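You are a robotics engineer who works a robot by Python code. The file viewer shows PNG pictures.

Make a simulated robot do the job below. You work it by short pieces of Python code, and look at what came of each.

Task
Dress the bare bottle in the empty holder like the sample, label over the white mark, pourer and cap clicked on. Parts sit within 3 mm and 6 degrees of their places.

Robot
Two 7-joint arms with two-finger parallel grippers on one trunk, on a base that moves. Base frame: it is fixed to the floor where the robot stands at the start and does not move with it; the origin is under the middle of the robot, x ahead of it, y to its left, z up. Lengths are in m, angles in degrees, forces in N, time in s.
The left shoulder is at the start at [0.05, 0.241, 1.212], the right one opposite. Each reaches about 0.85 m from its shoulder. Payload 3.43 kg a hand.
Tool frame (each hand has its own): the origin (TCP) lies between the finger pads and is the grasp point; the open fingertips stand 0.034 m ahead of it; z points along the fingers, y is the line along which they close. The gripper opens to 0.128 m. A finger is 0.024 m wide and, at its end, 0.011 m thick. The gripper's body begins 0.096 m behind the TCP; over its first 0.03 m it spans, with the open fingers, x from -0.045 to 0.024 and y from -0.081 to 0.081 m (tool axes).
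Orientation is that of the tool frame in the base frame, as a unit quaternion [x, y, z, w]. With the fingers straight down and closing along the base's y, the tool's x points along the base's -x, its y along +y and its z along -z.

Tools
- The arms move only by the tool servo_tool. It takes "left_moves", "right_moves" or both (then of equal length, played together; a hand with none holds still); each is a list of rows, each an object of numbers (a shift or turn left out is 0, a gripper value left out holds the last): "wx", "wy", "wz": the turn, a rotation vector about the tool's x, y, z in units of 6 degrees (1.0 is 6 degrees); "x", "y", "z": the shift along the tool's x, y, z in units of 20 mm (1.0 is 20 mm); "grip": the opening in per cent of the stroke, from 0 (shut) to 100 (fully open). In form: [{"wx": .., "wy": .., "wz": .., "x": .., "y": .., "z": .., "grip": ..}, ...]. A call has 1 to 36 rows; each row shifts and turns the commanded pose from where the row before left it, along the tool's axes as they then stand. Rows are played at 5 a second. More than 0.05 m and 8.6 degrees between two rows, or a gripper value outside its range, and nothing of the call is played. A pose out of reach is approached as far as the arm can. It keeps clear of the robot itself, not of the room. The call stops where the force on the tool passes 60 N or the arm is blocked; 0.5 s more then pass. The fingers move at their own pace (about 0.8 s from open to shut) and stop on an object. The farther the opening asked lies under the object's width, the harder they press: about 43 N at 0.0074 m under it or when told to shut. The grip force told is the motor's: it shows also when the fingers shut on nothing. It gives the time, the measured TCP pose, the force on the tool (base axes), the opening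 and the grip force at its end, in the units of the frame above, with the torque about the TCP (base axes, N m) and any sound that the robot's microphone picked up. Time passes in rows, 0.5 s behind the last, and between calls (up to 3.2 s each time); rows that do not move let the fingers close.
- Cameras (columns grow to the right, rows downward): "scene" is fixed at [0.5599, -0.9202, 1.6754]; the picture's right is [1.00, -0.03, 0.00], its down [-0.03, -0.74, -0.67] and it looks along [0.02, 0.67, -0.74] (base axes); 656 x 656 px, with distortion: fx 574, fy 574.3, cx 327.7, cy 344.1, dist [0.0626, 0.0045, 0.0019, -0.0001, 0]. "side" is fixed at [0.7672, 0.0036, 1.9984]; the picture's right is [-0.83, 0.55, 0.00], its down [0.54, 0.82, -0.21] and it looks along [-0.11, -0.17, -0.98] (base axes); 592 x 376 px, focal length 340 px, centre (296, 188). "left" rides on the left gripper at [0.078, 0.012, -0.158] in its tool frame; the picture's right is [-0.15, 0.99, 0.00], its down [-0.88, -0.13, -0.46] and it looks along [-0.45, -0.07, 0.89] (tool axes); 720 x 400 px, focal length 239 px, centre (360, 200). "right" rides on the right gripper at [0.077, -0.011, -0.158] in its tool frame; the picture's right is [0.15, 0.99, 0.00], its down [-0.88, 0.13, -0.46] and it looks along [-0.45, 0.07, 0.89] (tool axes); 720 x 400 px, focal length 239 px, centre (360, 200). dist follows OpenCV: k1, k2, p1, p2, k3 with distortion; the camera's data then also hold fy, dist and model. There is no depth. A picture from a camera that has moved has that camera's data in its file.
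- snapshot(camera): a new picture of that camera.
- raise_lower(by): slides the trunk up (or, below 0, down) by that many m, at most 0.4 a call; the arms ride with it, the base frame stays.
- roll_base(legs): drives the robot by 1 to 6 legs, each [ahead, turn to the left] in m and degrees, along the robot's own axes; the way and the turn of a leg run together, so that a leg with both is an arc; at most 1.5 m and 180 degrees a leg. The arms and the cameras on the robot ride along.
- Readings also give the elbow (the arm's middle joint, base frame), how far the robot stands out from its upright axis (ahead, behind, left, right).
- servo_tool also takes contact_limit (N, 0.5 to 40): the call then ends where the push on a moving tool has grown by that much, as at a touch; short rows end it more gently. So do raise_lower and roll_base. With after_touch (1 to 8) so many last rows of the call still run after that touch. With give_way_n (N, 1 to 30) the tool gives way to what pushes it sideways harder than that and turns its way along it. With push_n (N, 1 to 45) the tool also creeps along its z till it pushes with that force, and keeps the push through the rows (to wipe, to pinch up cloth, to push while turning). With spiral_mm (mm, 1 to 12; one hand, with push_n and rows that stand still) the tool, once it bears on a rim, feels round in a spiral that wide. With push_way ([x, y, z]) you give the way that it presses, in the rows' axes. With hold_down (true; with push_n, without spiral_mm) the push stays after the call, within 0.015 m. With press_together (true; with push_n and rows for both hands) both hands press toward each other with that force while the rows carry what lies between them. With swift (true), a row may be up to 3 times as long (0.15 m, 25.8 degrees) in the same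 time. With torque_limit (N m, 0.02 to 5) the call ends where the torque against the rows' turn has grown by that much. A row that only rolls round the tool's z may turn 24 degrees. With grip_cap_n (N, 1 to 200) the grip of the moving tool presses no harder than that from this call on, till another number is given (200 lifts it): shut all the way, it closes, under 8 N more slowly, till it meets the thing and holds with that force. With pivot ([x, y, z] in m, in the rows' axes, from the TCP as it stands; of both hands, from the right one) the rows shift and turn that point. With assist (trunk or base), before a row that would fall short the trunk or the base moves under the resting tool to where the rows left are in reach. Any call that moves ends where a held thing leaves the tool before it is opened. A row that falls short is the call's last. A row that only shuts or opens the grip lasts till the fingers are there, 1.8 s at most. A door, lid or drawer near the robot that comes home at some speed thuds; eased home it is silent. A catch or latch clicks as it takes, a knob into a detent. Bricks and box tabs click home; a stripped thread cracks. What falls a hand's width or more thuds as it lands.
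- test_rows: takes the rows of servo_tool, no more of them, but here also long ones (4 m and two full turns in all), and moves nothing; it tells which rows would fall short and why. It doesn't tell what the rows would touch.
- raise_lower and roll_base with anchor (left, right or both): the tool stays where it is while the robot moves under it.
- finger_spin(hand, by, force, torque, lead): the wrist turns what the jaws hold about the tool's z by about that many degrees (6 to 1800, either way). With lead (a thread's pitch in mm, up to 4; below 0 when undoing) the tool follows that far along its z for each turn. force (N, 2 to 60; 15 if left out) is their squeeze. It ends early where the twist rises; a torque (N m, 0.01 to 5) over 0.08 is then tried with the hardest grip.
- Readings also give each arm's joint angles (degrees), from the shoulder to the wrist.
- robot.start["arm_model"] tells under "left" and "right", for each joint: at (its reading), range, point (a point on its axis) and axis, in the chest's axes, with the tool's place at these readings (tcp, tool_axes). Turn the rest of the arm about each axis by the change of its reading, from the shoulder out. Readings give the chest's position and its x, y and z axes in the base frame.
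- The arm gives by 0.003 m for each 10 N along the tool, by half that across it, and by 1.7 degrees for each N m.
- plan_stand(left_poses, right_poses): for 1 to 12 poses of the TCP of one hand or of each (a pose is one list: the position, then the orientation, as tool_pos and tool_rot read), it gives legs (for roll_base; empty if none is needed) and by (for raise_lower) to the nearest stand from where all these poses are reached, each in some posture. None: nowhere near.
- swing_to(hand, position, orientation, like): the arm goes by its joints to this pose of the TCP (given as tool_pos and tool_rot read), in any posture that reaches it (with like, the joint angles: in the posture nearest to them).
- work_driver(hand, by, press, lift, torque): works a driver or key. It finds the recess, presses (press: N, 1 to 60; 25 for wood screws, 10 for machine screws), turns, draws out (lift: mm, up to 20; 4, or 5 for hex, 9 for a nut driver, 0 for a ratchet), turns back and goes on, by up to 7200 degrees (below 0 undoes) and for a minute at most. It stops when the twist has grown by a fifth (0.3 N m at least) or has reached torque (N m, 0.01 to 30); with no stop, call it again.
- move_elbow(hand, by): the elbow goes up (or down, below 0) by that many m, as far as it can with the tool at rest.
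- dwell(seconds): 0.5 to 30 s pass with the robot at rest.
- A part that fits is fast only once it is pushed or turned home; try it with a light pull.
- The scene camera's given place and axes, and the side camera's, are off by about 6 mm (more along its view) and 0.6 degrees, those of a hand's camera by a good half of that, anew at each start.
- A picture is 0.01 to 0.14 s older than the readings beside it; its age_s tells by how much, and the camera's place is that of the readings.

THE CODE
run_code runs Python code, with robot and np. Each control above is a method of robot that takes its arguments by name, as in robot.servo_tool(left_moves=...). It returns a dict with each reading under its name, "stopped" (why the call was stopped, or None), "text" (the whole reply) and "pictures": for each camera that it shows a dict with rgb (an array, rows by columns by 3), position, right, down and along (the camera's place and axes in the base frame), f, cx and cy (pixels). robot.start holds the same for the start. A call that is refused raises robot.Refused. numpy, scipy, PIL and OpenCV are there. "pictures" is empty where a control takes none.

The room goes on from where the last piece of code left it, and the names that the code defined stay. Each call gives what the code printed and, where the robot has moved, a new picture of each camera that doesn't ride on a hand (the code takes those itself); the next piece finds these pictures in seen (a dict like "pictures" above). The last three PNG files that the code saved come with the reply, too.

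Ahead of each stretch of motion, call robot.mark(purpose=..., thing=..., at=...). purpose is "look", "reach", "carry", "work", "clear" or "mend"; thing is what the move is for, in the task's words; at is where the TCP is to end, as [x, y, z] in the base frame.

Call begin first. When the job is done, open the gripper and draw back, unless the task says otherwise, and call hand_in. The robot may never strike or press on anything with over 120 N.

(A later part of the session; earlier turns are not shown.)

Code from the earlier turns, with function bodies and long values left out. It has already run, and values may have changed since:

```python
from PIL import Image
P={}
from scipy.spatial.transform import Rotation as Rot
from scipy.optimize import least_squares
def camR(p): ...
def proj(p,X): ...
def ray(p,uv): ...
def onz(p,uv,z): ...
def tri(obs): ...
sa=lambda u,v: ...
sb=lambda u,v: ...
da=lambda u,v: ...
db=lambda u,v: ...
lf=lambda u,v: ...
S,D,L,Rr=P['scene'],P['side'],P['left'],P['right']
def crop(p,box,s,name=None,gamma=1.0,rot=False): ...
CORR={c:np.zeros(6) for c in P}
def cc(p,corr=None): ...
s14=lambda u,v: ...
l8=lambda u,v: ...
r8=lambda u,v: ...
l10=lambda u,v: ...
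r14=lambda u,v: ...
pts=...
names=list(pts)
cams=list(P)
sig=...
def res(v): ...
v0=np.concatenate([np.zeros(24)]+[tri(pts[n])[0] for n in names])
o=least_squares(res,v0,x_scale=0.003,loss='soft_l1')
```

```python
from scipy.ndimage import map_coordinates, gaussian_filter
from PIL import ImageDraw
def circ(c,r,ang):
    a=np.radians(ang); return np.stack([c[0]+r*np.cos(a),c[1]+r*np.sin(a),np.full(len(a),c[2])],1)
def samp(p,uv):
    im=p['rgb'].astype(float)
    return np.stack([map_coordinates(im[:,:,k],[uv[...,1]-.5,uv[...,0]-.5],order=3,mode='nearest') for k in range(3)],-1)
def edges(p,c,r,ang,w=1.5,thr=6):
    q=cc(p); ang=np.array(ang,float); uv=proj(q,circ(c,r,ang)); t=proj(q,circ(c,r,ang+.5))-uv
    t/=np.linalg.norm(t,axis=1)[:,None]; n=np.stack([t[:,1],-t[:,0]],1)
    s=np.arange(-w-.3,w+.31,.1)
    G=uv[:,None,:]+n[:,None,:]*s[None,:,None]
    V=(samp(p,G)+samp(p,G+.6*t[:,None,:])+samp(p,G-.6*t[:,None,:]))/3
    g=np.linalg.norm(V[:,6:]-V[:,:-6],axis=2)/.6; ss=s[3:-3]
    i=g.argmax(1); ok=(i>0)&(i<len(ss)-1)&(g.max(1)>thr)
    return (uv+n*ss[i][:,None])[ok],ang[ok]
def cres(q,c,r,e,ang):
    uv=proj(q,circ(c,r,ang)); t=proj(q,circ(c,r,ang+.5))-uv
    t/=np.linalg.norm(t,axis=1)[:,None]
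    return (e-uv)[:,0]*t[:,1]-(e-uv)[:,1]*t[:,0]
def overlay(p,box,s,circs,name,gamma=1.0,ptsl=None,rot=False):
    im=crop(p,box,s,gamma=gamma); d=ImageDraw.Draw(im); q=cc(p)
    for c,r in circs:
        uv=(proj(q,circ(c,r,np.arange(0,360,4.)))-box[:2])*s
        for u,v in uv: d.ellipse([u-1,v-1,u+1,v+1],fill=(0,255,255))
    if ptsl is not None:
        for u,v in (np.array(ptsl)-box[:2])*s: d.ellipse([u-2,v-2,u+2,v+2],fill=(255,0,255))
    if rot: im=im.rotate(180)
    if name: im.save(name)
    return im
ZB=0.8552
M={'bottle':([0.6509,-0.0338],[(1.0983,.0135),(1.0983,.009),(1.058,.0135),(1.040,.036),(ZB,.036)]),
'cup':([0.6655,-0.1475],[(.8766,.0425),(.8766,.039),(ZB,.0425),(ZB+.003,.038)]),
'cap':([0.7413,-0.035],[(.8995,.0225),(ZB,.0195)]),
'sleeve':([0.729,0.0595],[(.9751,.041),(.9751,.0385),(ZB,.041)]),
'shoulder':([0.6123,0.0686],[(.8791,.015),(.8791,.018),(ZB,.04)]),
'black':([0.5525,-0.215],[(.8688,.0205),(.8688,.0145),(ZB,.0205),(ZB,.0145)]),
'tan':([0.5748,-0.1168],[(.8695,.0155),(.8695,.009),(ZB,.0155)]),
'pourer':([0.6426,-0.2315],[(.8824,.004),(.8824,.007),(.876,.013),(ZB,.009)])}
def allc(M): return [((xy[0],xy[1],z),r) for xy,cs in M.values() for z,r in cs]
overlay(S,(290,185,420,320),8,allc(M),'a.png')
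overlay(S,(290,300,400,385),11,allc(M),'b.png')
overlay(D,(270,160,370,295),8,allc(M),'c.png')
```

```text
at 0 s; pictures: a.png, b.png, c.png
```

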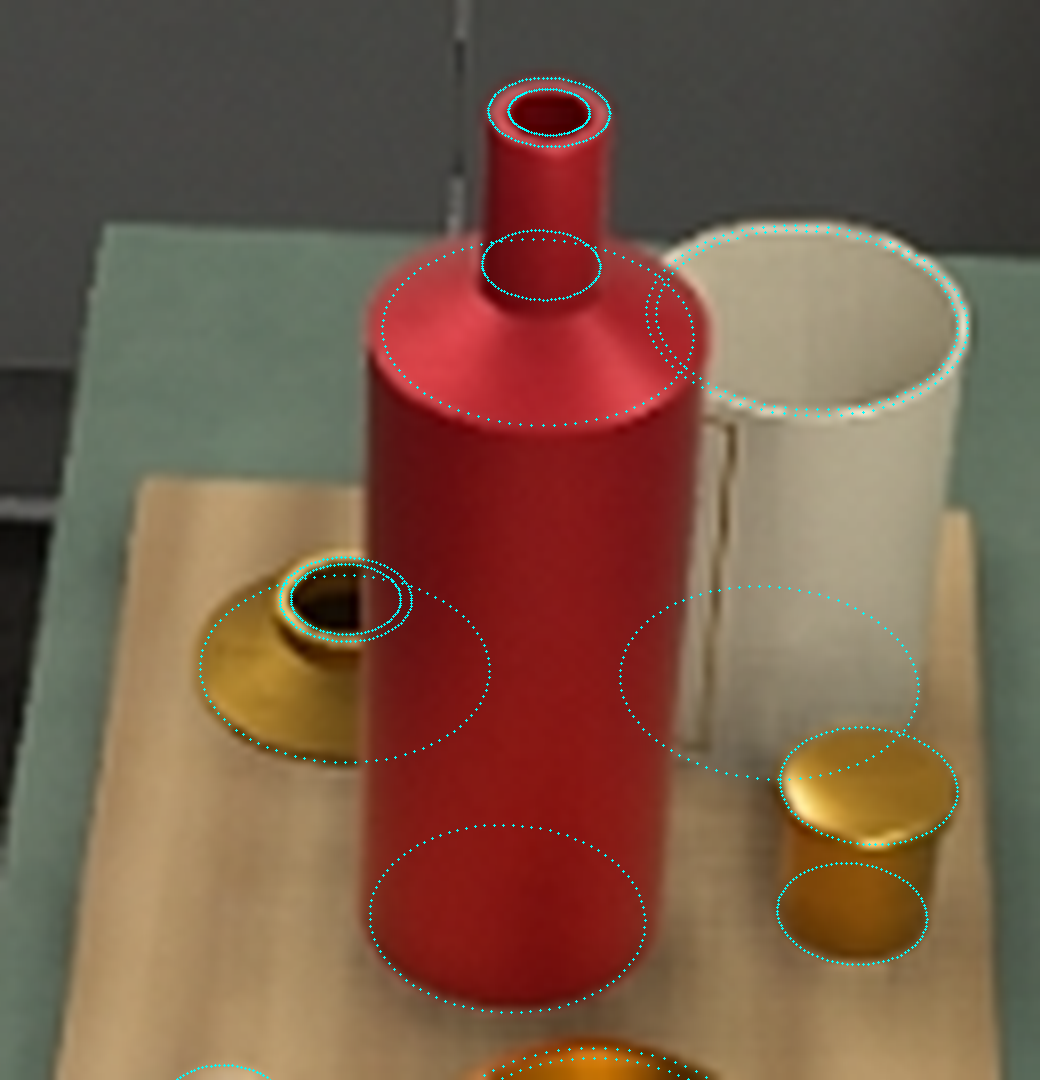

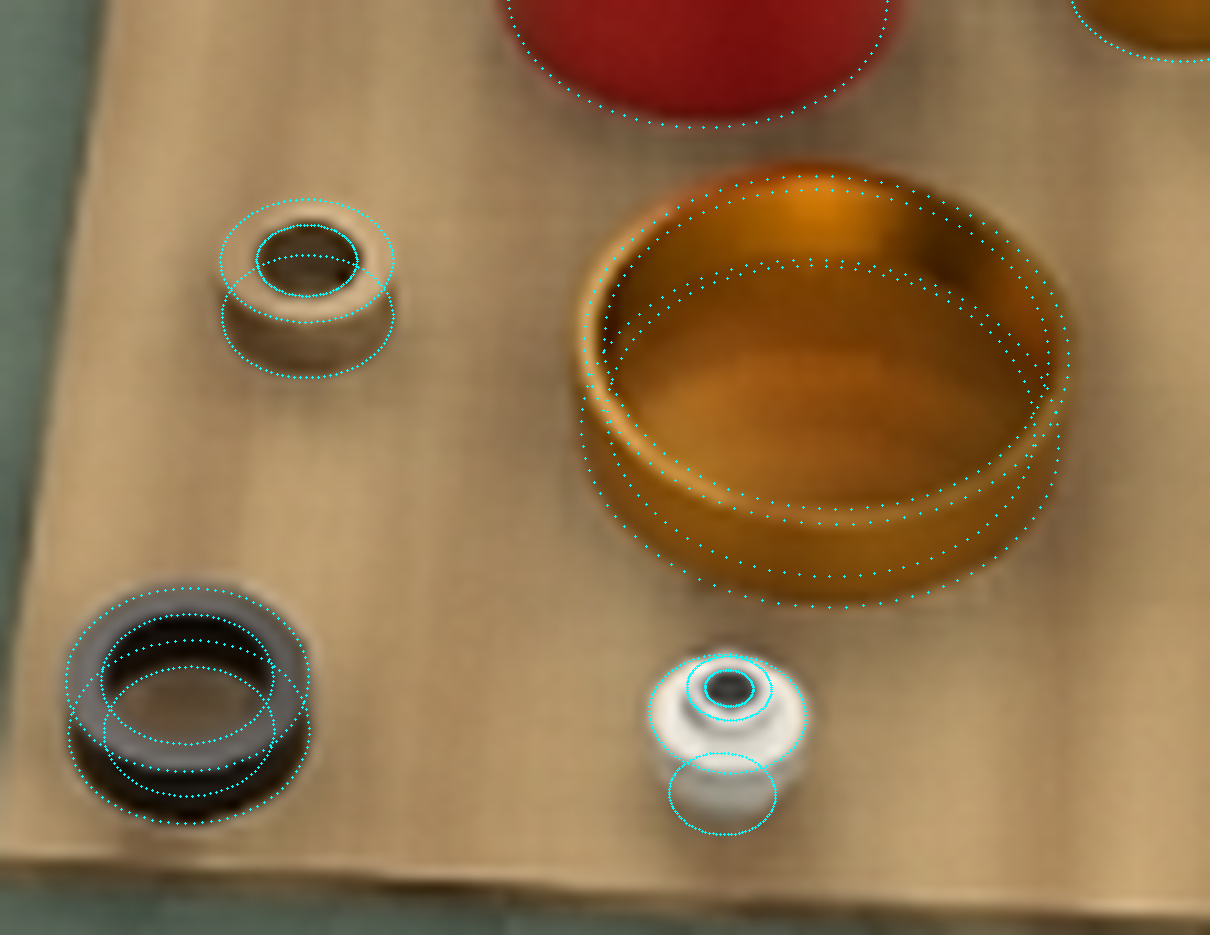

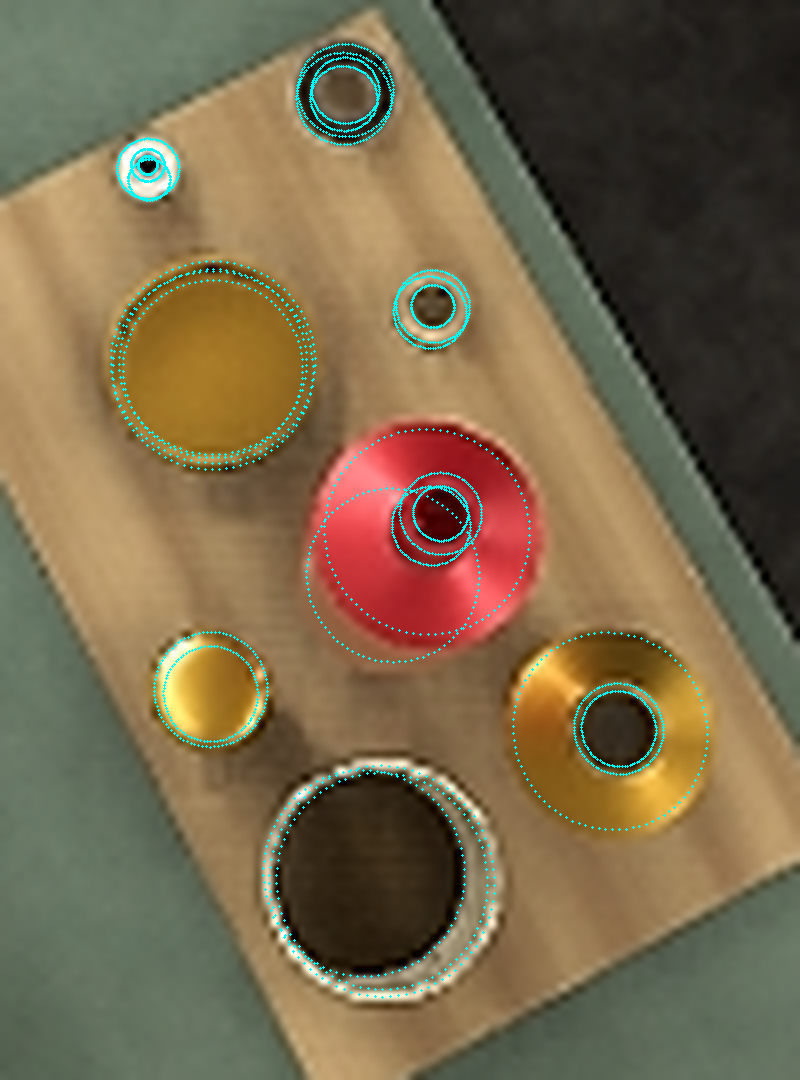

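```python
M2={'holder':([0.6215,-0.5835],[(.8726,.062),(.8726,.046),(.8626,.046),(.85,.062)]),
'sample':([0.768,-0.6211],[(.8726,.062),(.8726,.046),(.85,.062),(.885,.044),(1.005,.0425),(1.05,.041),(1.075,.0205),(1.087,.0205),(1.1284,.0225)])}
overlay(S,(305,505,415,615),10,allc(M2),'a.png',gamma=.7)
overlay(S,(410,460,545,645),7,allc(M2),'b.png',gamma=.7)
overlay(D,(160,55,265,135),10,allc(M2),'c.png')
```

```text
at 0 s; pictures: a.png, b.png, c.png
```

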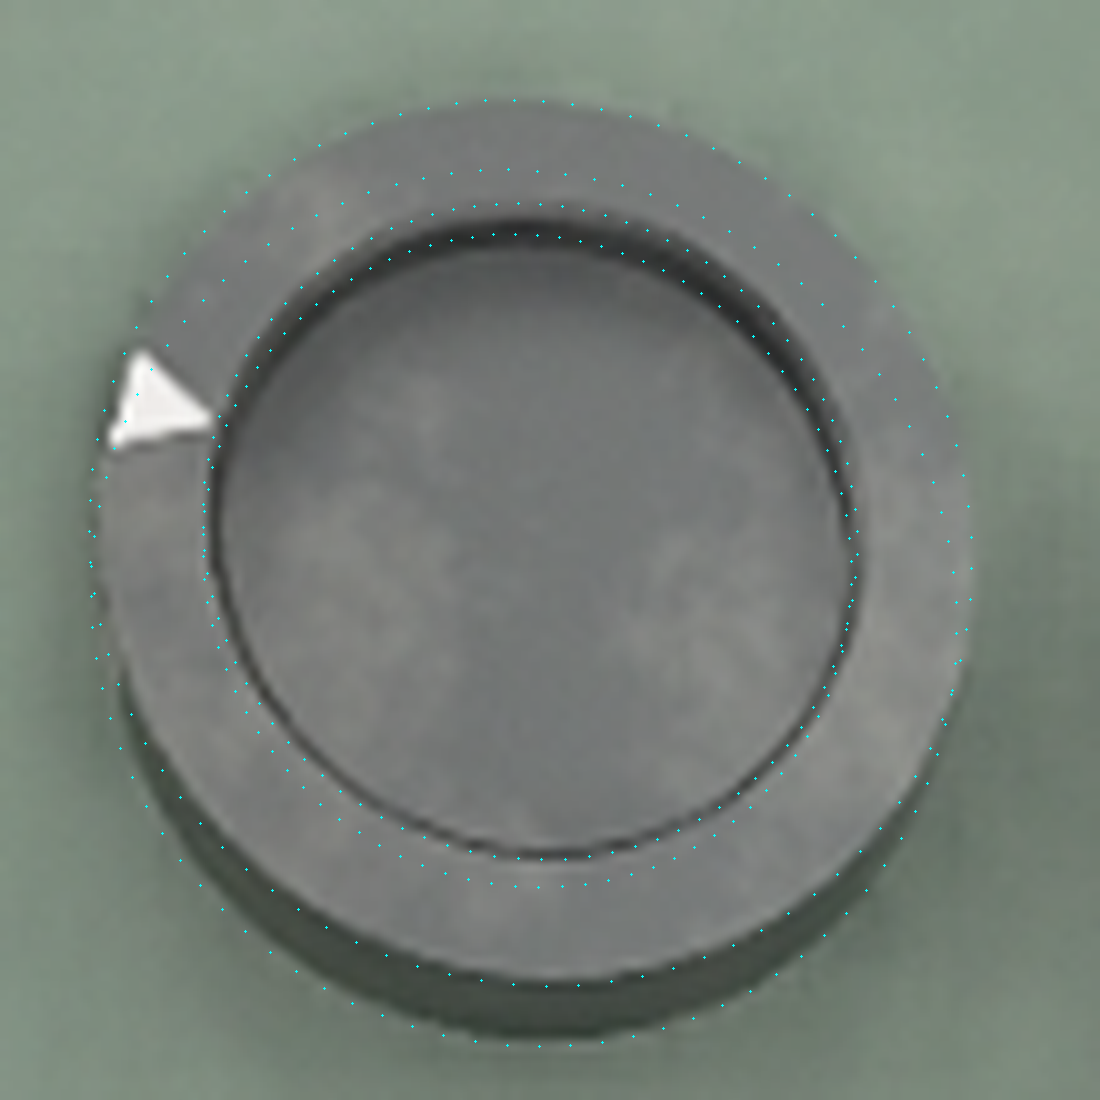

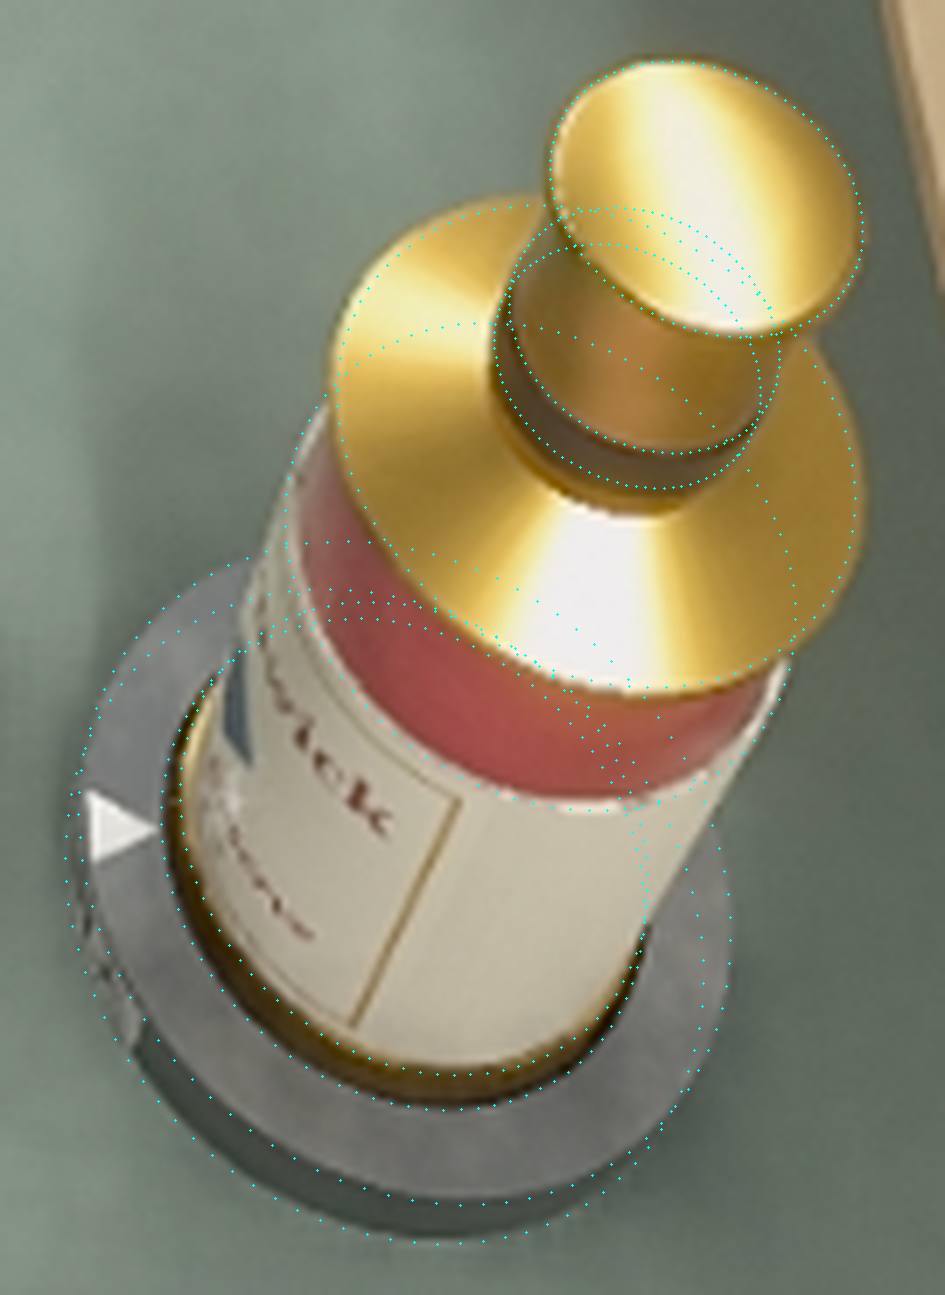

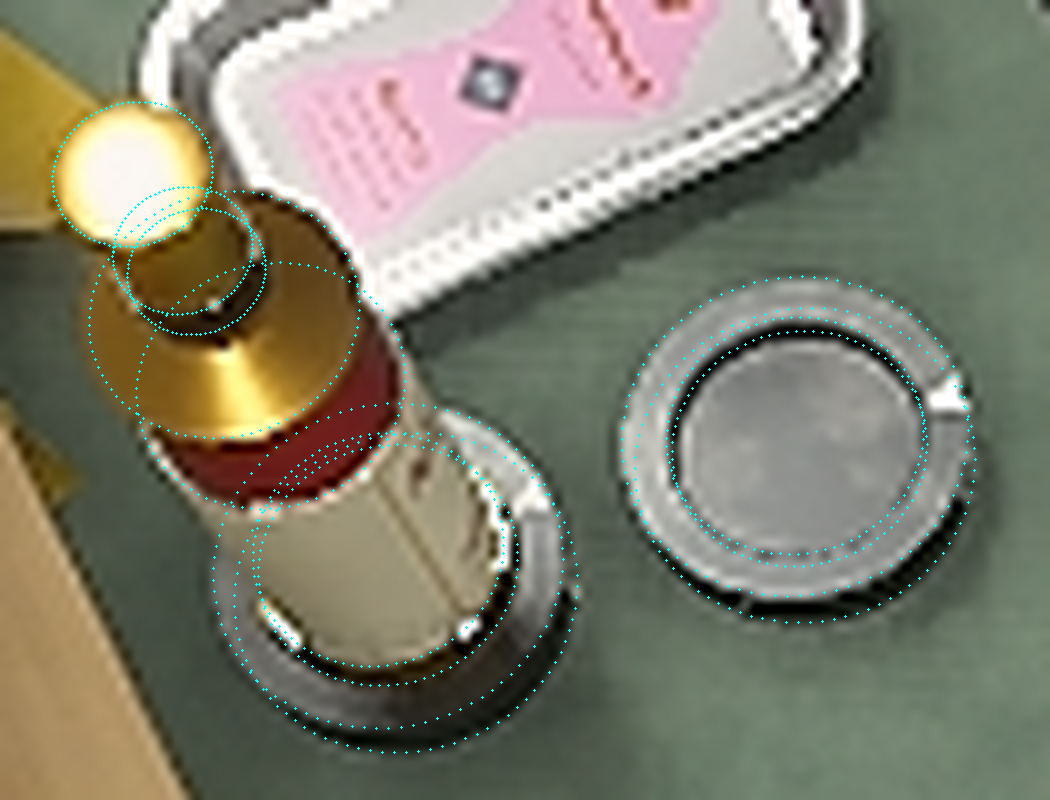

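```python
def oncyl(p,uv,c,r):
    q=cc(p); d=ray(q,uv); o=q['position'][:2]-np.array(c[:2]); a=d[:2]@d[:2]; b=2*o@d[:2]; k=o@o-r*r
    t=(-b-np.sqrt(b*b-4*a*k))/(2*a); X=q['position']+t*d
    return round(np.degrees(np.arctan2(X[1]-c[1],X[0]-c[0]))%360,1),round(X[2],4)
s7=lambda u,v:(410+u/7,460+v/7)
print('sample frame',oncyl(S,s7(459,800),(0.768,-0.6211),.0425),oncyl(S,s7(354,1026),(0.768,-0.6211),.0425))
for u in [(160,829),(89,826)]:
    X=onz(cc(S),s7(*u),.8726); print('smark',np.degrees(np.arctan2(X[1]+.6211,X[0]-.768))%360)
for u in [(216,420),(124,397)]:
    X=onz(cc(S),(305+u[0]/10,505+u[1]/10),.8726); print('mark',np.degrees(np.arctan2(X[1]+.5835,X[0]-.6222))%360)
print('sleeve frame',oncyl(S,(290+731/8,185+425/8),(0.729,0.0595),.0425),oncyl(S,(290+708/8,185+745/8),(0.729,0.0595),.0425))
print('wheel',onz(cc(S),(146,543),0.08),onz(cc(S),(68,540),0.08))
print('table edge',[onz(cc(S),u,0.85) for u in [(303,213),(270,425),(232,650)]])
print('shelf',tri([(cc(S),(503,296)),(cc(D),(221,224))]),tri([(cc(S),(559,558)),(cc(D),(160.3,97))]))
def Rt(az,tilt=0):
    # az: heading of the tool's -x (or of the fingers when tilted); tilt: from straight down toward that heading
    return Rot.from_euler('z',az,degrees=True)*Rot.from_euler('y',-tilt,degrees=True)*Rot.from_quat([0,1,0,0])
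def pose(p,az,tilt=0): return list(p)+list(Rt(az,tilt).as_quat())
H=np.array([0.6222,-0.5835])
ps=[pose([.6655,-.1475,.895],0),pose([*H,.90],-30),pose([.651,-.034,1.10],10),pose([*H,1.19],-30),pose([.729,.0595,.955],10,55),pose([*H,1.24],-10,55),pose([*H,.985],-10,55),
pose([.6123,.0686,.905],20),pose([.5525,-.215,.892],0),pose([.6426,-.2315,.9],0),pose([.7413,-.035,.905],10)]
print(robot.plan_stand(right_poses=ps))
```

```text
sample frame (np.float64(241.7), np.float64(0.9971)) (np.float64(242.0), np.float64(0.8921))
smark 173.13500356638647
smark 173.88190209051237
mark 161.0893276791983
mark 161.75046294804855
sleeve frame (np.float64(238.1), np.float64(0.9692)) (np.float64(240.5), np.float64(0.8644))
wheel [ 0.0808 -0.1938  0.08  ] [-0.1384 -0.1745  0.08  ]
table edge [array([0.5464, 0.2885, 0.85  ]), array([ 0.4871, -0.3414,  0.85  ]), array([ 0.4517, -0.6882,  0.85  ])]
shelf (array([ 0.8889, -0.2037,  1.0145]), [array([0.9, 0. ]), array([ 0.5, -0.1])]) (array([ 0.8428, -0.6493,  1.0167]), [array([1. , 0.2]), array([ 0.3, -0. ])])
{'stopped': None, 'text': 'legs: [[0.0, -26.6], [0.1677, 0.0], [0.0, 41.6]]\nby: 0.0', 'legs': [[0.0, -26.6], [0.1677, 0.0], [0.0, 41.6]], 'by': 0.0, 'pictures': {}}
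at 0 s; pictures: scene, side
```

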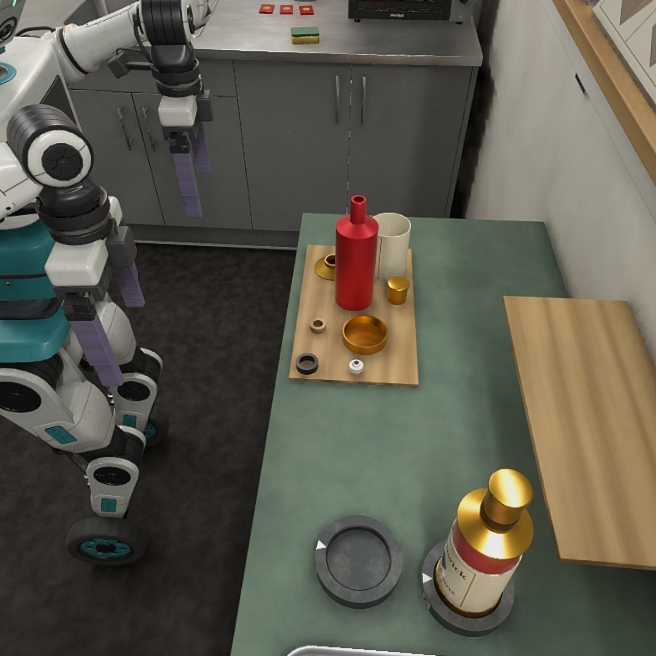

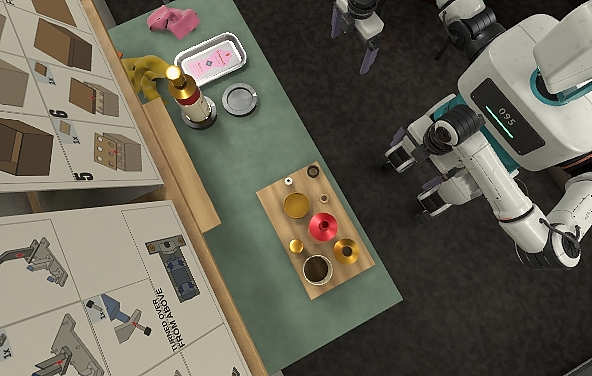

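```python
from scipy.spatial.transform import Slerp
from scipy.interpolate import PchipInterpolator
ST=dict(robot.start)
def show(r,h='right'):
    global ST; ST=r
    R=Rot.from_quat(r[h+'_tool_rot']).as_matrix()
    print('t',r['t'],'stopped',r['stopped'],'pos',np.array(r[h+'_tool_pos']),'z',R[:,2],'y',R[:,1],'F',r[h+'_force'],'T',r[h+'_torque'],'w',r[h+'_grip_width'],'gf',r[h+'_grasp_force'])
    known=('t:','left_','right_','trunk','robot x','stands','chest')
    for l in r['text'].split('\n'):
        if not l.startswith(known): print('  >',l)
    return r
PIC={}
def snap(tag,cs=('scene','side','right')):
    out={}
    for c in cs:
        p=robot.snapshot(camera=c)['pictures'][c]; p['name']=c; out[c]=p
    out['st']={k:v for k,v in ST.items() if k!='pictures'}
    PIC[tag]=out; return out
PIC['0']=dict(P); PIC['0']['st']=robot.start
robot.mark(purpose='reach',thing='base cup',at=[0.517,-0.398,1.164])
r=show(robot.roll_base(legs=[[0.2,0]]))
print(r['text'])
Q=snap('1',('scene','side','left','right'))
crop(Q['left'],(0,0,720,400),2,'a.png',rot=True)
crop(Q['right'],(0,0,720,400),2,'b.png',rot=True)
```

```text
t 1.9 stopped None pos [ 0.5205 -0.3948  1.1641] z [-0.002 -0.002 -1.   ] y [-0.006  1.    -0.002] F [0.2, 0.4, -0.5] T [0.04, -0.02, -0.04] w 0.1283 gf 0.0
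t: 1.9
left_tool_pos: [0.5717, -0.0368, 1.1554]
left_tool_rot: [-0.003, 1.0, 0.001, 0.001]
left_force: [0.7, 0.6, 1.4]
left_torque: [-0.01, 0.0, 0.0]
left_grip_width: 0.1282
left_grasp_force: 0.0
left_joint angles: [110.0, 5.7, -79.4, 89.4, -69.7, 102.1, -92.2]
left_elbow: [0.5386, 0.255, 1.3221]
right_tool_pos: [0.5205, -0.3948, 1.1641]
right_tool_rot: [-0.003, 1.0, -0.001, -0.001]
right_force: [0.2, 0.4, -0.5]
right_torque: [0.04, -0.02, -0.04]
right_grip_width: 0.1283
right_grasp_force: 0.0
right_joint angles: [-1.7, 105.3, 29.4, 115.0, -63.5, 107.2, -146.7]
right_elbow: [0.2747, -0.536, 1.3028]
trunk travel left (down, up): [-0.384, 0.018]
robot x, y, heading: [0.1999, -0.0008, 0.1]
stands out: [0.418, 0.28, 0.308, 0.607]
chest position: [0.2006, 0.0008, 1.2114]
chest axes: [[1.0, 0.0048, -0.0005], [-0.0048, 1.0, 0.0], [0.0005, 0.0, 1.0]]
at 2 s; pictures: scene, side, a.png, b.png
```

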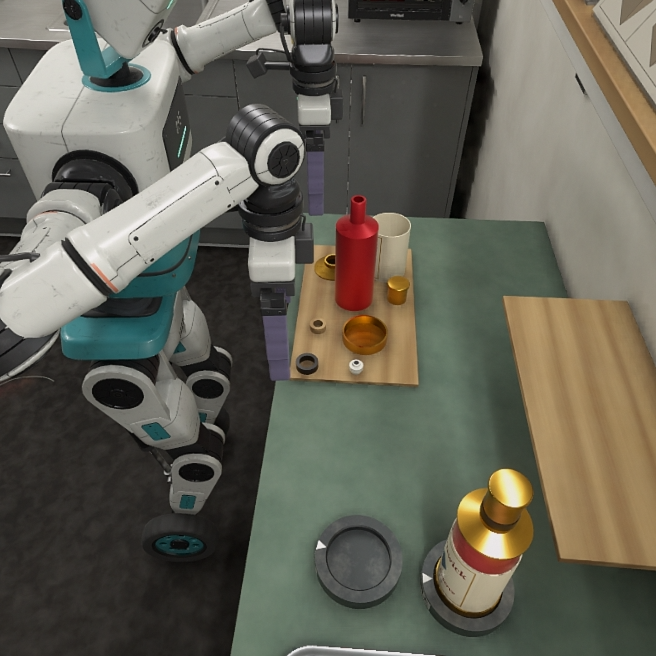

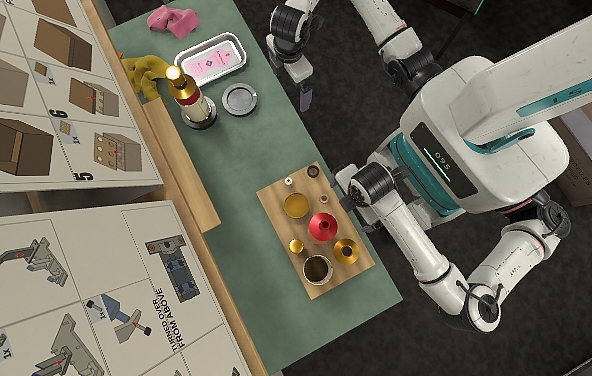

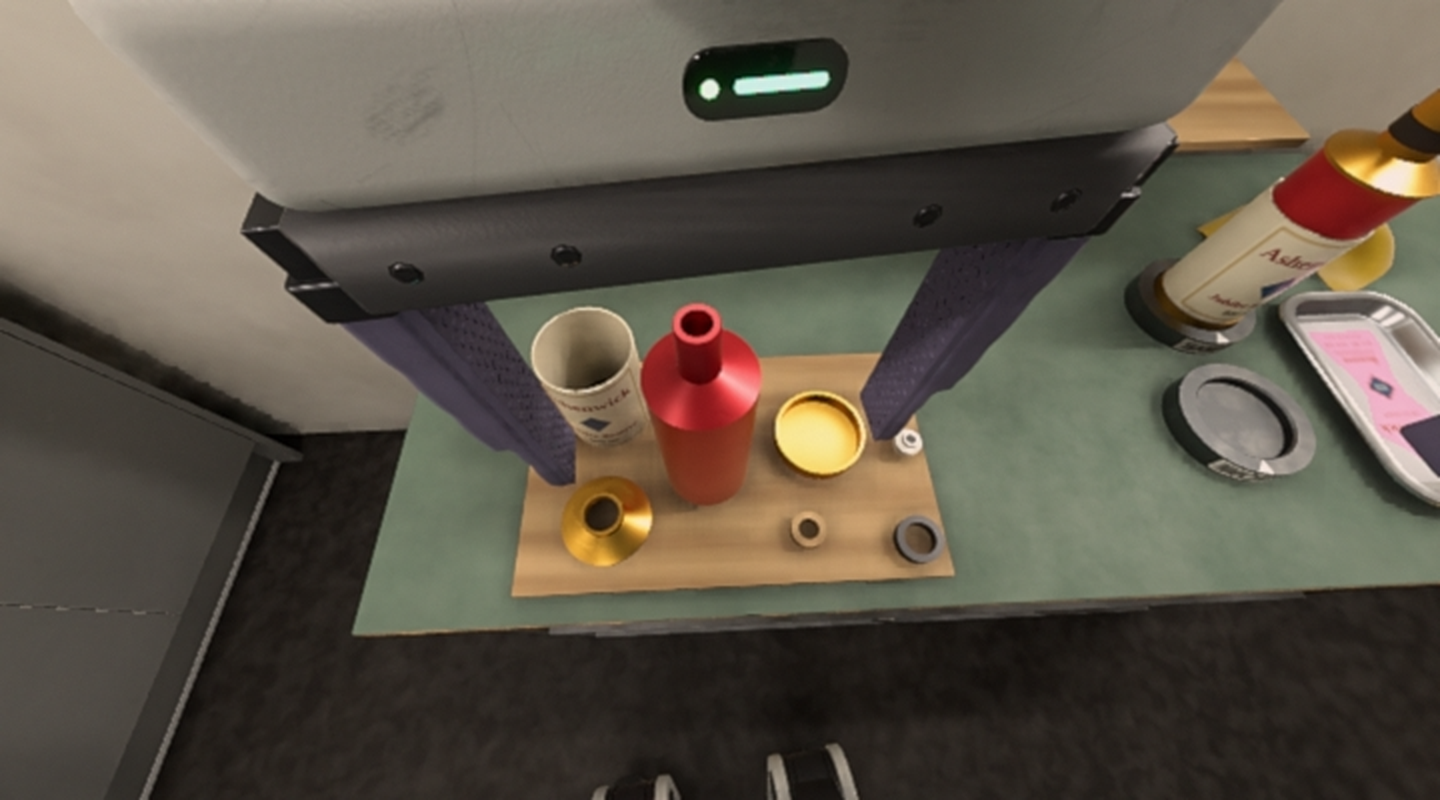

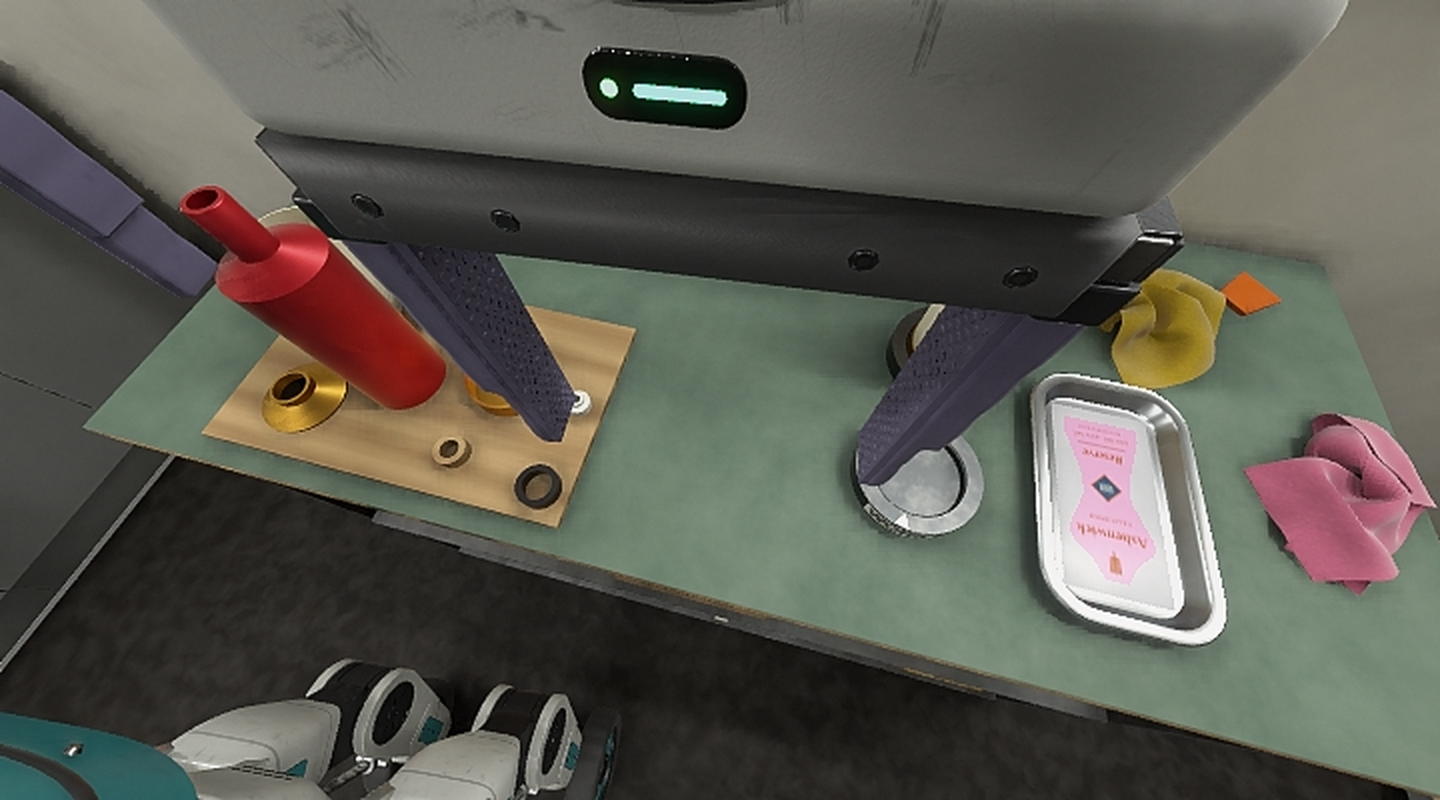

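```python
AM=robot.start['arm_model']
def fk(h,q):
    m=AM[h]; p=np.array(m['tcp']); R=np.array(m['tool_axes']).T
    for i in reversed(range(7)):
        a=np.array(m['axis'][i]); a=a/np.linalg.norm(a); G=Rot.from_rotvec(a*np.radians(q[i]-m['at'][i])).as_matrix(); o=np.array(m['point'][i])
        p=o+G@(p-o); R=G@R
    return p,R
for tag in ['0','1']:
    st=PIC[tag]['st']
    for h in ['left','right']:
        p=PIC[tag][h]; pf,Rf=fk(h,st[h+'_joint angles']); C=np.array(st['chest axes']).T
        pf=C@pf+st['chest position']; Rf=C@Rf
        Rq=Rot.from_quat(st[h+'_tool_rot']).as_matrix()
        print(tag,h,'fk-read',(pf-st[h+'_tool_pos'])*1000,'cam in tool(read)',Rq.T@(p['position']-st[h+'_tool_pos']),'(fk)',Rf.T@(p['position']-pf),Rf.T@p['along'],Rq.T@p['along'],Rf.T@p['right'])
r=robot.snapshot(camera='right'); print(r['text']); print(r['pictures']['right']['position'],PIC['1']['right']['position'])
```

```text
0 left fk-read [ 0.1232 -0.3757 -0.0057] cam in tool(read) [ 0.0779  0.0121 -0.1583] (fk) [ 0.0782  0.0127 -0.1582] [-0.4514 -0.067   0.8898] [-0.4504 -0.0657  0.8904] [-0.1483  0.989  -0.0007]
0 right fk-read [ 0.8674  0.1173 -0.4398] cam in tool(read) [ 0.0776 -0.0089 -0.1573] (fk) [ 0.0785 -0.0096 -0.1577] [-0.4503  0.0684  0.8903] [-0.4501  0.0651  0.8906] [ 0.1487  0.9888 -0.0007]
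1 left fk-read [-0.5326  0.7566 -0.8608] cam in tool(read) [ 0.0775  0.0121 -0.1595] (fk) [ 0.0776  0.0109 -0.1601] [-0.4528 -0.0659  0.8892] [-0.4495 -0.068   0.8907] [-0.1468  0.9892 -0.0015]
1 right fk-read [-0.7508  0.0401 -1.2984] cam in tool(read) [ 0.0762 -0.0108 -0.1575] (fk) [ 0.0752 -0.011  -0.1589] [-0.4519  0.0678  0.8895] [-0.4531  0.0667  0.889 ] [ 0.1461  0.9893 -0.0012]
taken
[ 0.4447 -0.4057  1.3218] [ 0.4447 -0.4057  1.3218]
at 2 s; pictures: none, as the robot has not moved
```

```python
for tag in ['0','1']:
    l,r=PIC[tag]['left'],PIC[tag]['right']
    print(l['position'],r['position'],np.linalg.norm(l['position']-r['position']),l['along'],r['along'],l['right'],r['right'],np.degrees(Rot.from_matrix(camR(l)@camR(r).T).as_rotvec()))
# part shapes: named circles (z above own base, r) and solids (z0,z1,rout0,rout1,rin0,rin1)
SH={
'bottle':{'top_o':[.2431,.0135],'top_i':[.2431,.009],'neck':[.200,.0135],'sh':[.185,.040],'bot':[0.001,.0395]},
'cup':{'top_o':[.0214,.0445],'top_i':[.0214,.041],'bot':[0.001,.044]},
'cap':{'top_o':[.043,.0228],'bot':[0,.0195]},
'sleeve':{'top_o':[.12,.043],'top_i':[.12,.0405],'bot':[0,.0425]},
'shoulder':{'top_o':[.024,.0185],'top_i':[.024,.0145],'bot':[0,.0415]},
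'black':{'top_o':[.013,.0208],'top_i':[.013,.0145],'bot':[0,.0208],'bot_i':[0,.0145]},
'tan':{'top_o':[.014,.0155],'top_i':[.014,.009],'bot':[0,.0155]},
'pourer':{'top_i':[.027,.004],'fl':[.021,.013]},
'holder':{'top_o':[.022,.0613],'top_i':[.022,.0455],'bot':[0,.0613],'floor':[.012,.045]}}
def solids(k,s):
    if k=='bottle': return [(0,s['sh'][0],s['sh'][1],s['sh'][1],0,0),(s['sh'][0],s['neck'][0],s['sh'][1],s['neck'][1],0,0),(s['neck'][0],s['top_o'][0],s['neck'][1],s['neck'][1],.009,.009)]
    if k=='cup': return [(0,s['top_o'][0],.044,.044,.041,.041),(0,.003,.044,.044,0,0)]
    if k=='cap': return [(0,.04,.0195,.0195,0,0),(.038,.044,.0225,.0225,0,0)]
    if k=='sleeve': return [(0,s['top_o'][0],.043,.043,.039,.039)]
    if k=='shoulder': return [(0,.017,.0415,.0185,0,0),(.017,s['top_o'][0],.0185,.0185,.0145,.0145)]
    if k in('black','tan'): return [(0,s['top_o'][0],s['top_o'][1],s['top_o'][1],s['top_i'][1],s['top_i'][1])]
    if k=='pourer': return [(0,.027,.007,.007,.004,.004),(.014,s['fl'][0],.013,.013,0,0)]
    if k=='holder': return [(0,s['top_o'][0],s['top_o'][1],s['top_o'][1],s['top_i'][1],s['top_i'][1])]
POS={k:np.array([*M[k][0],ZB]) for k in M}; POS['holder']=np.array([.6222,-.584,.8506])
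SXY=np.array([0.768,-0.6211])
for k,z in [('holder',.8506),('cup',.8626),('bottle',.8656),('sleeve',.884),('shoulder',1.05),('black',1.074),('cap',1.086)]: POS['s_'+k]=np.array([*SXY,z])
kind=lambda n:n[2:] if n.startswith('s_') else n
def visible(p,X,POS,st,own,skip=()):
    q=cc(p); d=q['position']-X; Ld=np.linalg.norm(d,axis=1); d/=Ld[:,None]
    ts=np.concatenate([np.arange(.002,.1,.0012),np.arange(.1,.9,.003)])
    G=X[:,None,:]+d[:,None,:]*ts[None,:,None]; val=ts[None,:]<Ld[:,None]-.01; hit=np.zeros(len(X),bool)
    for n,c in POS.items():
        if n in skip: continue
        m=-.0006 if n==own else .002
        rr=np.hypot(G[...,0]-c[0],G[...,1]-c[1]); z=G[...,2]-c[2]
        for z0,z1,a,b,i0,i1 in solids(kind(n),SH[kind(n)]):
            f=np.clip((z-z0)/(z1-z0),0,1)
            hit|=((z>z0-m)&(z<z1+m)&(rr<a+(b-a)*f+m)&(rr>i0+(i1-i0)*f-m)&val).any(1)
    for h in ['left','right']:
        T=(G-st[h+'_tool_pos'])@Rot.from_quat(st[h+'_tool_rot']).as_matrix(); w=st[h+'_grip_width']/2
        x,y,z=T[...,0],np.abs(T[...,1]),T[...,2]
        hit|=(((z<.038)&(z>-.1)&(np.abs(x)<.016)&(y>w-.003)&(y<w+.016+(.034-z)*.15))&val).any(1)
        hit|=((z<-.09)&(z>-.3)&(x<.03)&(x>-.05)&(y<.085)&val).any(1)
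    uv=proj(q,X); Hh,Ww=p['rgb'].shape[:2]
    return (~hit)&(uv[:,0]>4)&(uv[:,0]<Ww-4)&(uv[:,1]>4)&(uv[:,1]<Hh-4)&((X-q['position'])@q['along']>0.02)
def collect(views,POS,w=1.5,only=None,thr=10):
    E=[]
    for tag,c in views:
        p=PIC[tag][c]; st=PIC[tag]['st']
        for n,b in POS.items():
            if only and n not in only: continue
            for cn,(z,r) in SH[kind(n)].items():
                ctr=b+[0,0,z]; rp=r*p['f']/np.linalg.norm(ctr-p['position'])
                ang=np.linspace(0,360,int(np.clip(rp*3,12,72)),endpoint=False)
                ang=ang[visible(p,circ(ctr,r,ang),POS,st,n)]
                if len(ang)<2: continue
                e,a=edges(p,ctr,r,ang,w,thr)
                if len(a): E.append((tag,c,n,cn,e,a))
    return E
from scipy.ndimage import spline_filter
def samp(p,uv):
    if 'spl' not in p: p['spl']=[spline_filter(p['rgb'][:,:,k].astype(float),order=3,mode='mirror') for k in range(3)]
    return np.stack([map_coordinates(p['spl'][k],[uv[...,1]-.5,uv[...,0]-.5],order=3,mode='mirror',prefilter=False) for k in range(3)],-1)
def ov(tag,c,box,s,name,POS_=None,E=None,only=None,gamma=1.0):
    POS_=POS_ or POS; p=PIC[tag][c]; im=crop(p,box,s,gamma=gamma); d=ImageDraw.Draw(im); q=cc(p)
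    for n,b in POS_.items():
        if only and n not in only: continue
        for cn,(z,r) in SH[kind(n)].items():
            X=circ(b+[0,0,z],r,np.arange(0,360,5.)); X=X[visible(p,X,POS_,PIC[tag]['st'],n)]
            if len(X):
                for u,v in (proj(q,X)-box[:2])*s: d.ellipse([u-1,v-1,u+1,v+1],fill=(0,255,255))
    for t,c2,n,cn,e,a in (E or []):
        if (t,c2)==(tag,c):
            for u,v in (e-box[:2])*s: d.ellipse([u-1,v-1,u+1,v+1],fill=(255,0,255))
    if c in('left','right'): im=im.rotate(180)
    if name: im.save(name)
    return im
ov('1','left',(230,95,470,260),6,'a.png')
ov('1','right',(390,125,640,315),6,'b.png')
```

```text
[ 0.2934 -0.0265  1.3141] [ 0.2394 -0.4068  1.3216] 0.38418789673804143 [ 0.4503 -0.0666 -0.8904] [ 0.45    0.066  -0.8906] [ 0.146   0.9893 -0.0002] [-0.1483  0.9889 -0.0017] [  0.0098   7.6238 -15.1108]
[ 0.4938 -0.0255  1.3148] [ 0.4447 -0.4057  1.3218] 0.38342124354292106 [ 0.4517 -0.0635 -0.8899] [ 0.4509  0.0676 -0.89  ] [0.1414 0.99   0.0012] [-0.1505  0.9886 -0.0012] [  0.0127   7.5355 -14.9982]
at 2 s; pictures: a.png, b.png
```

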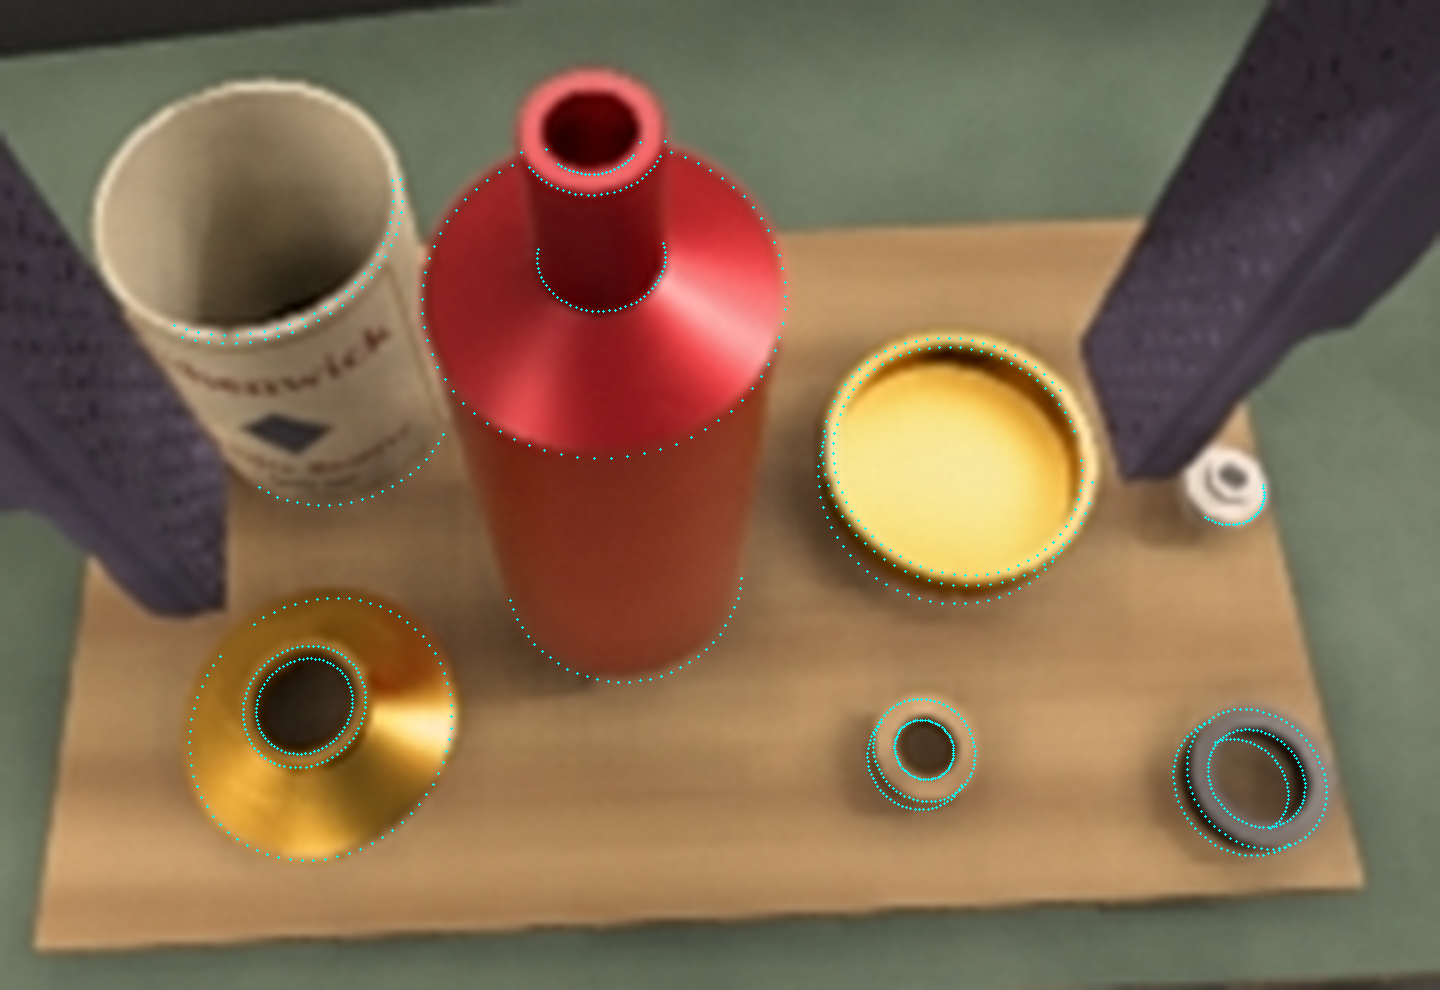

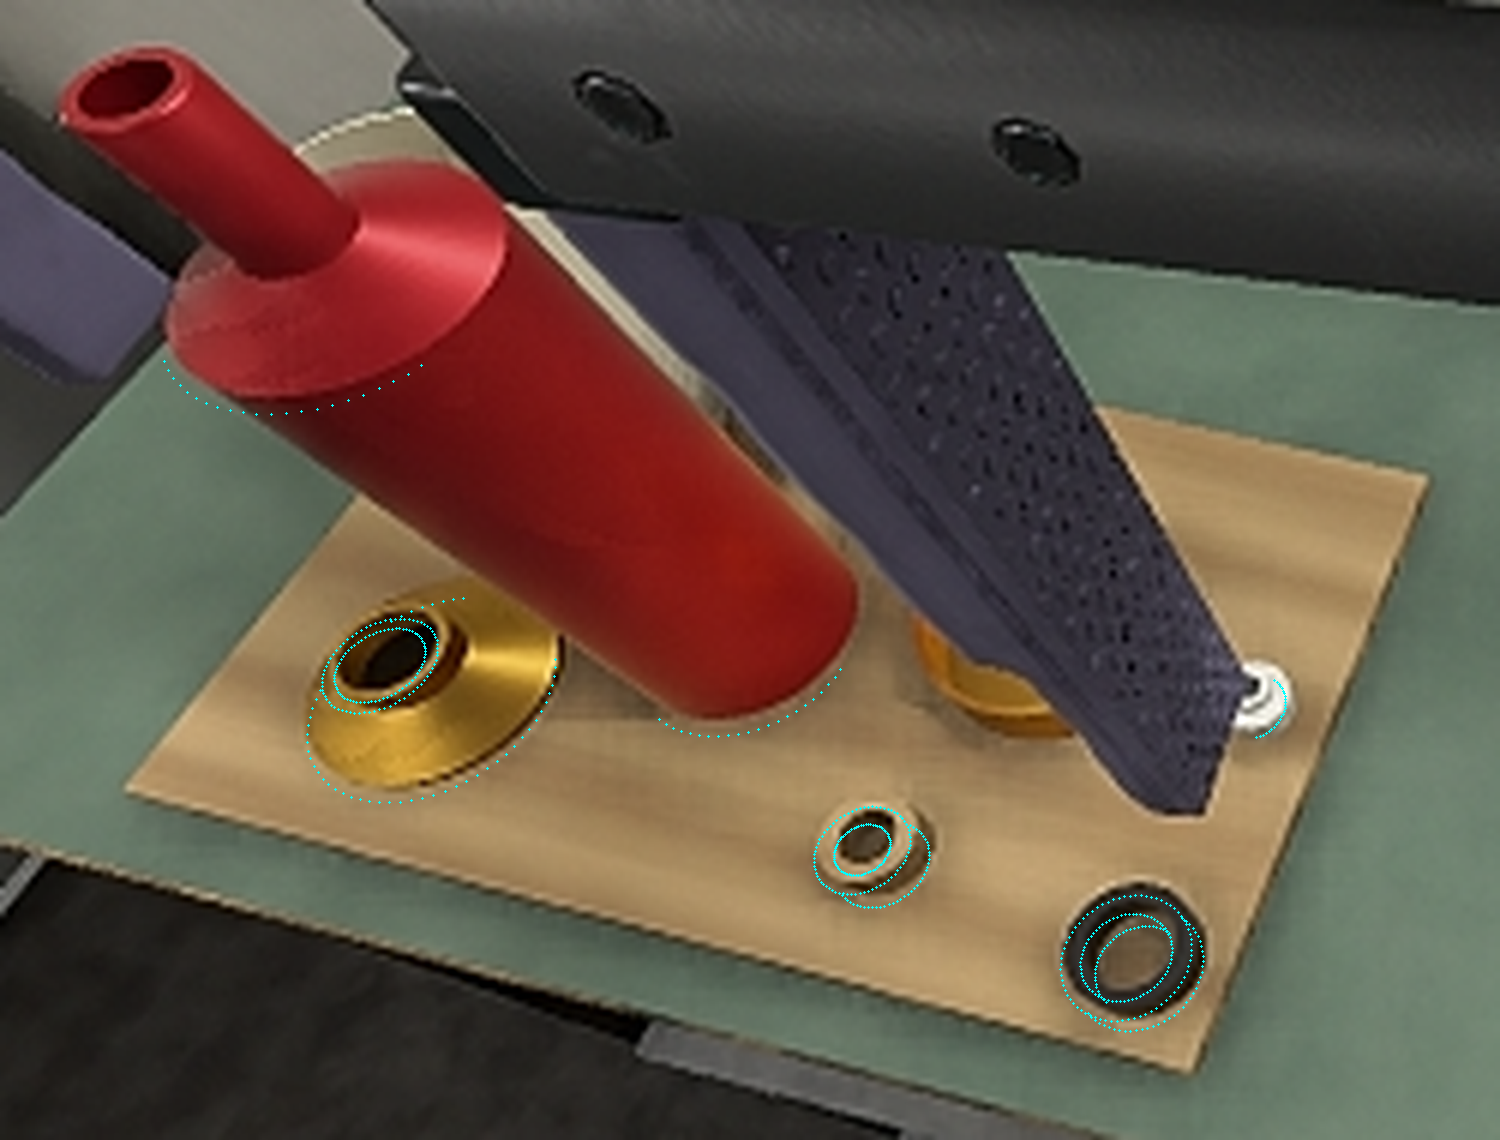

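```python
def toolpts(st,h,T): return np.array(T)@Rot.from_quat(st[h+'_tool_rot']).as_matrix().T+st[h+'_tool_pos']
def ovtool(tag,c,h,box,s,name=None,gamma=.7):
    p=PIC[tag][c]; st=PIC[tag]['st']; w=st[h+'_grip_width']/2
    im=crop(p,box,s,gamma=gamma); d=ImageDraw.Draw(im)
    T=[[x,sg*(w+t),z] for x in(-.012,.012) for sg in(-1,1) for t,z in[(0,.034),(.011,.034),(0,.02),(0,0),(0,-.02),(0,-.04)]]
    for u,v in (proj(cc(p),toolpts(st,h,T))-box[:2])*s: d.ellipse([u-2,v-2,u+2,v+2],fill=(0,255,255))
    if name: im.save(name)
    return im
ovtool('1','right','right',(230,140,500,270),6,'a.png')
ovtool('1','scene','right',(250,280,320,390),9,'b.png')
ovtool('0','scene','right',(60,250,160,395),7,'c.png')
```

```text
at 2 s; pictures: a.png, b.png, c.png
```

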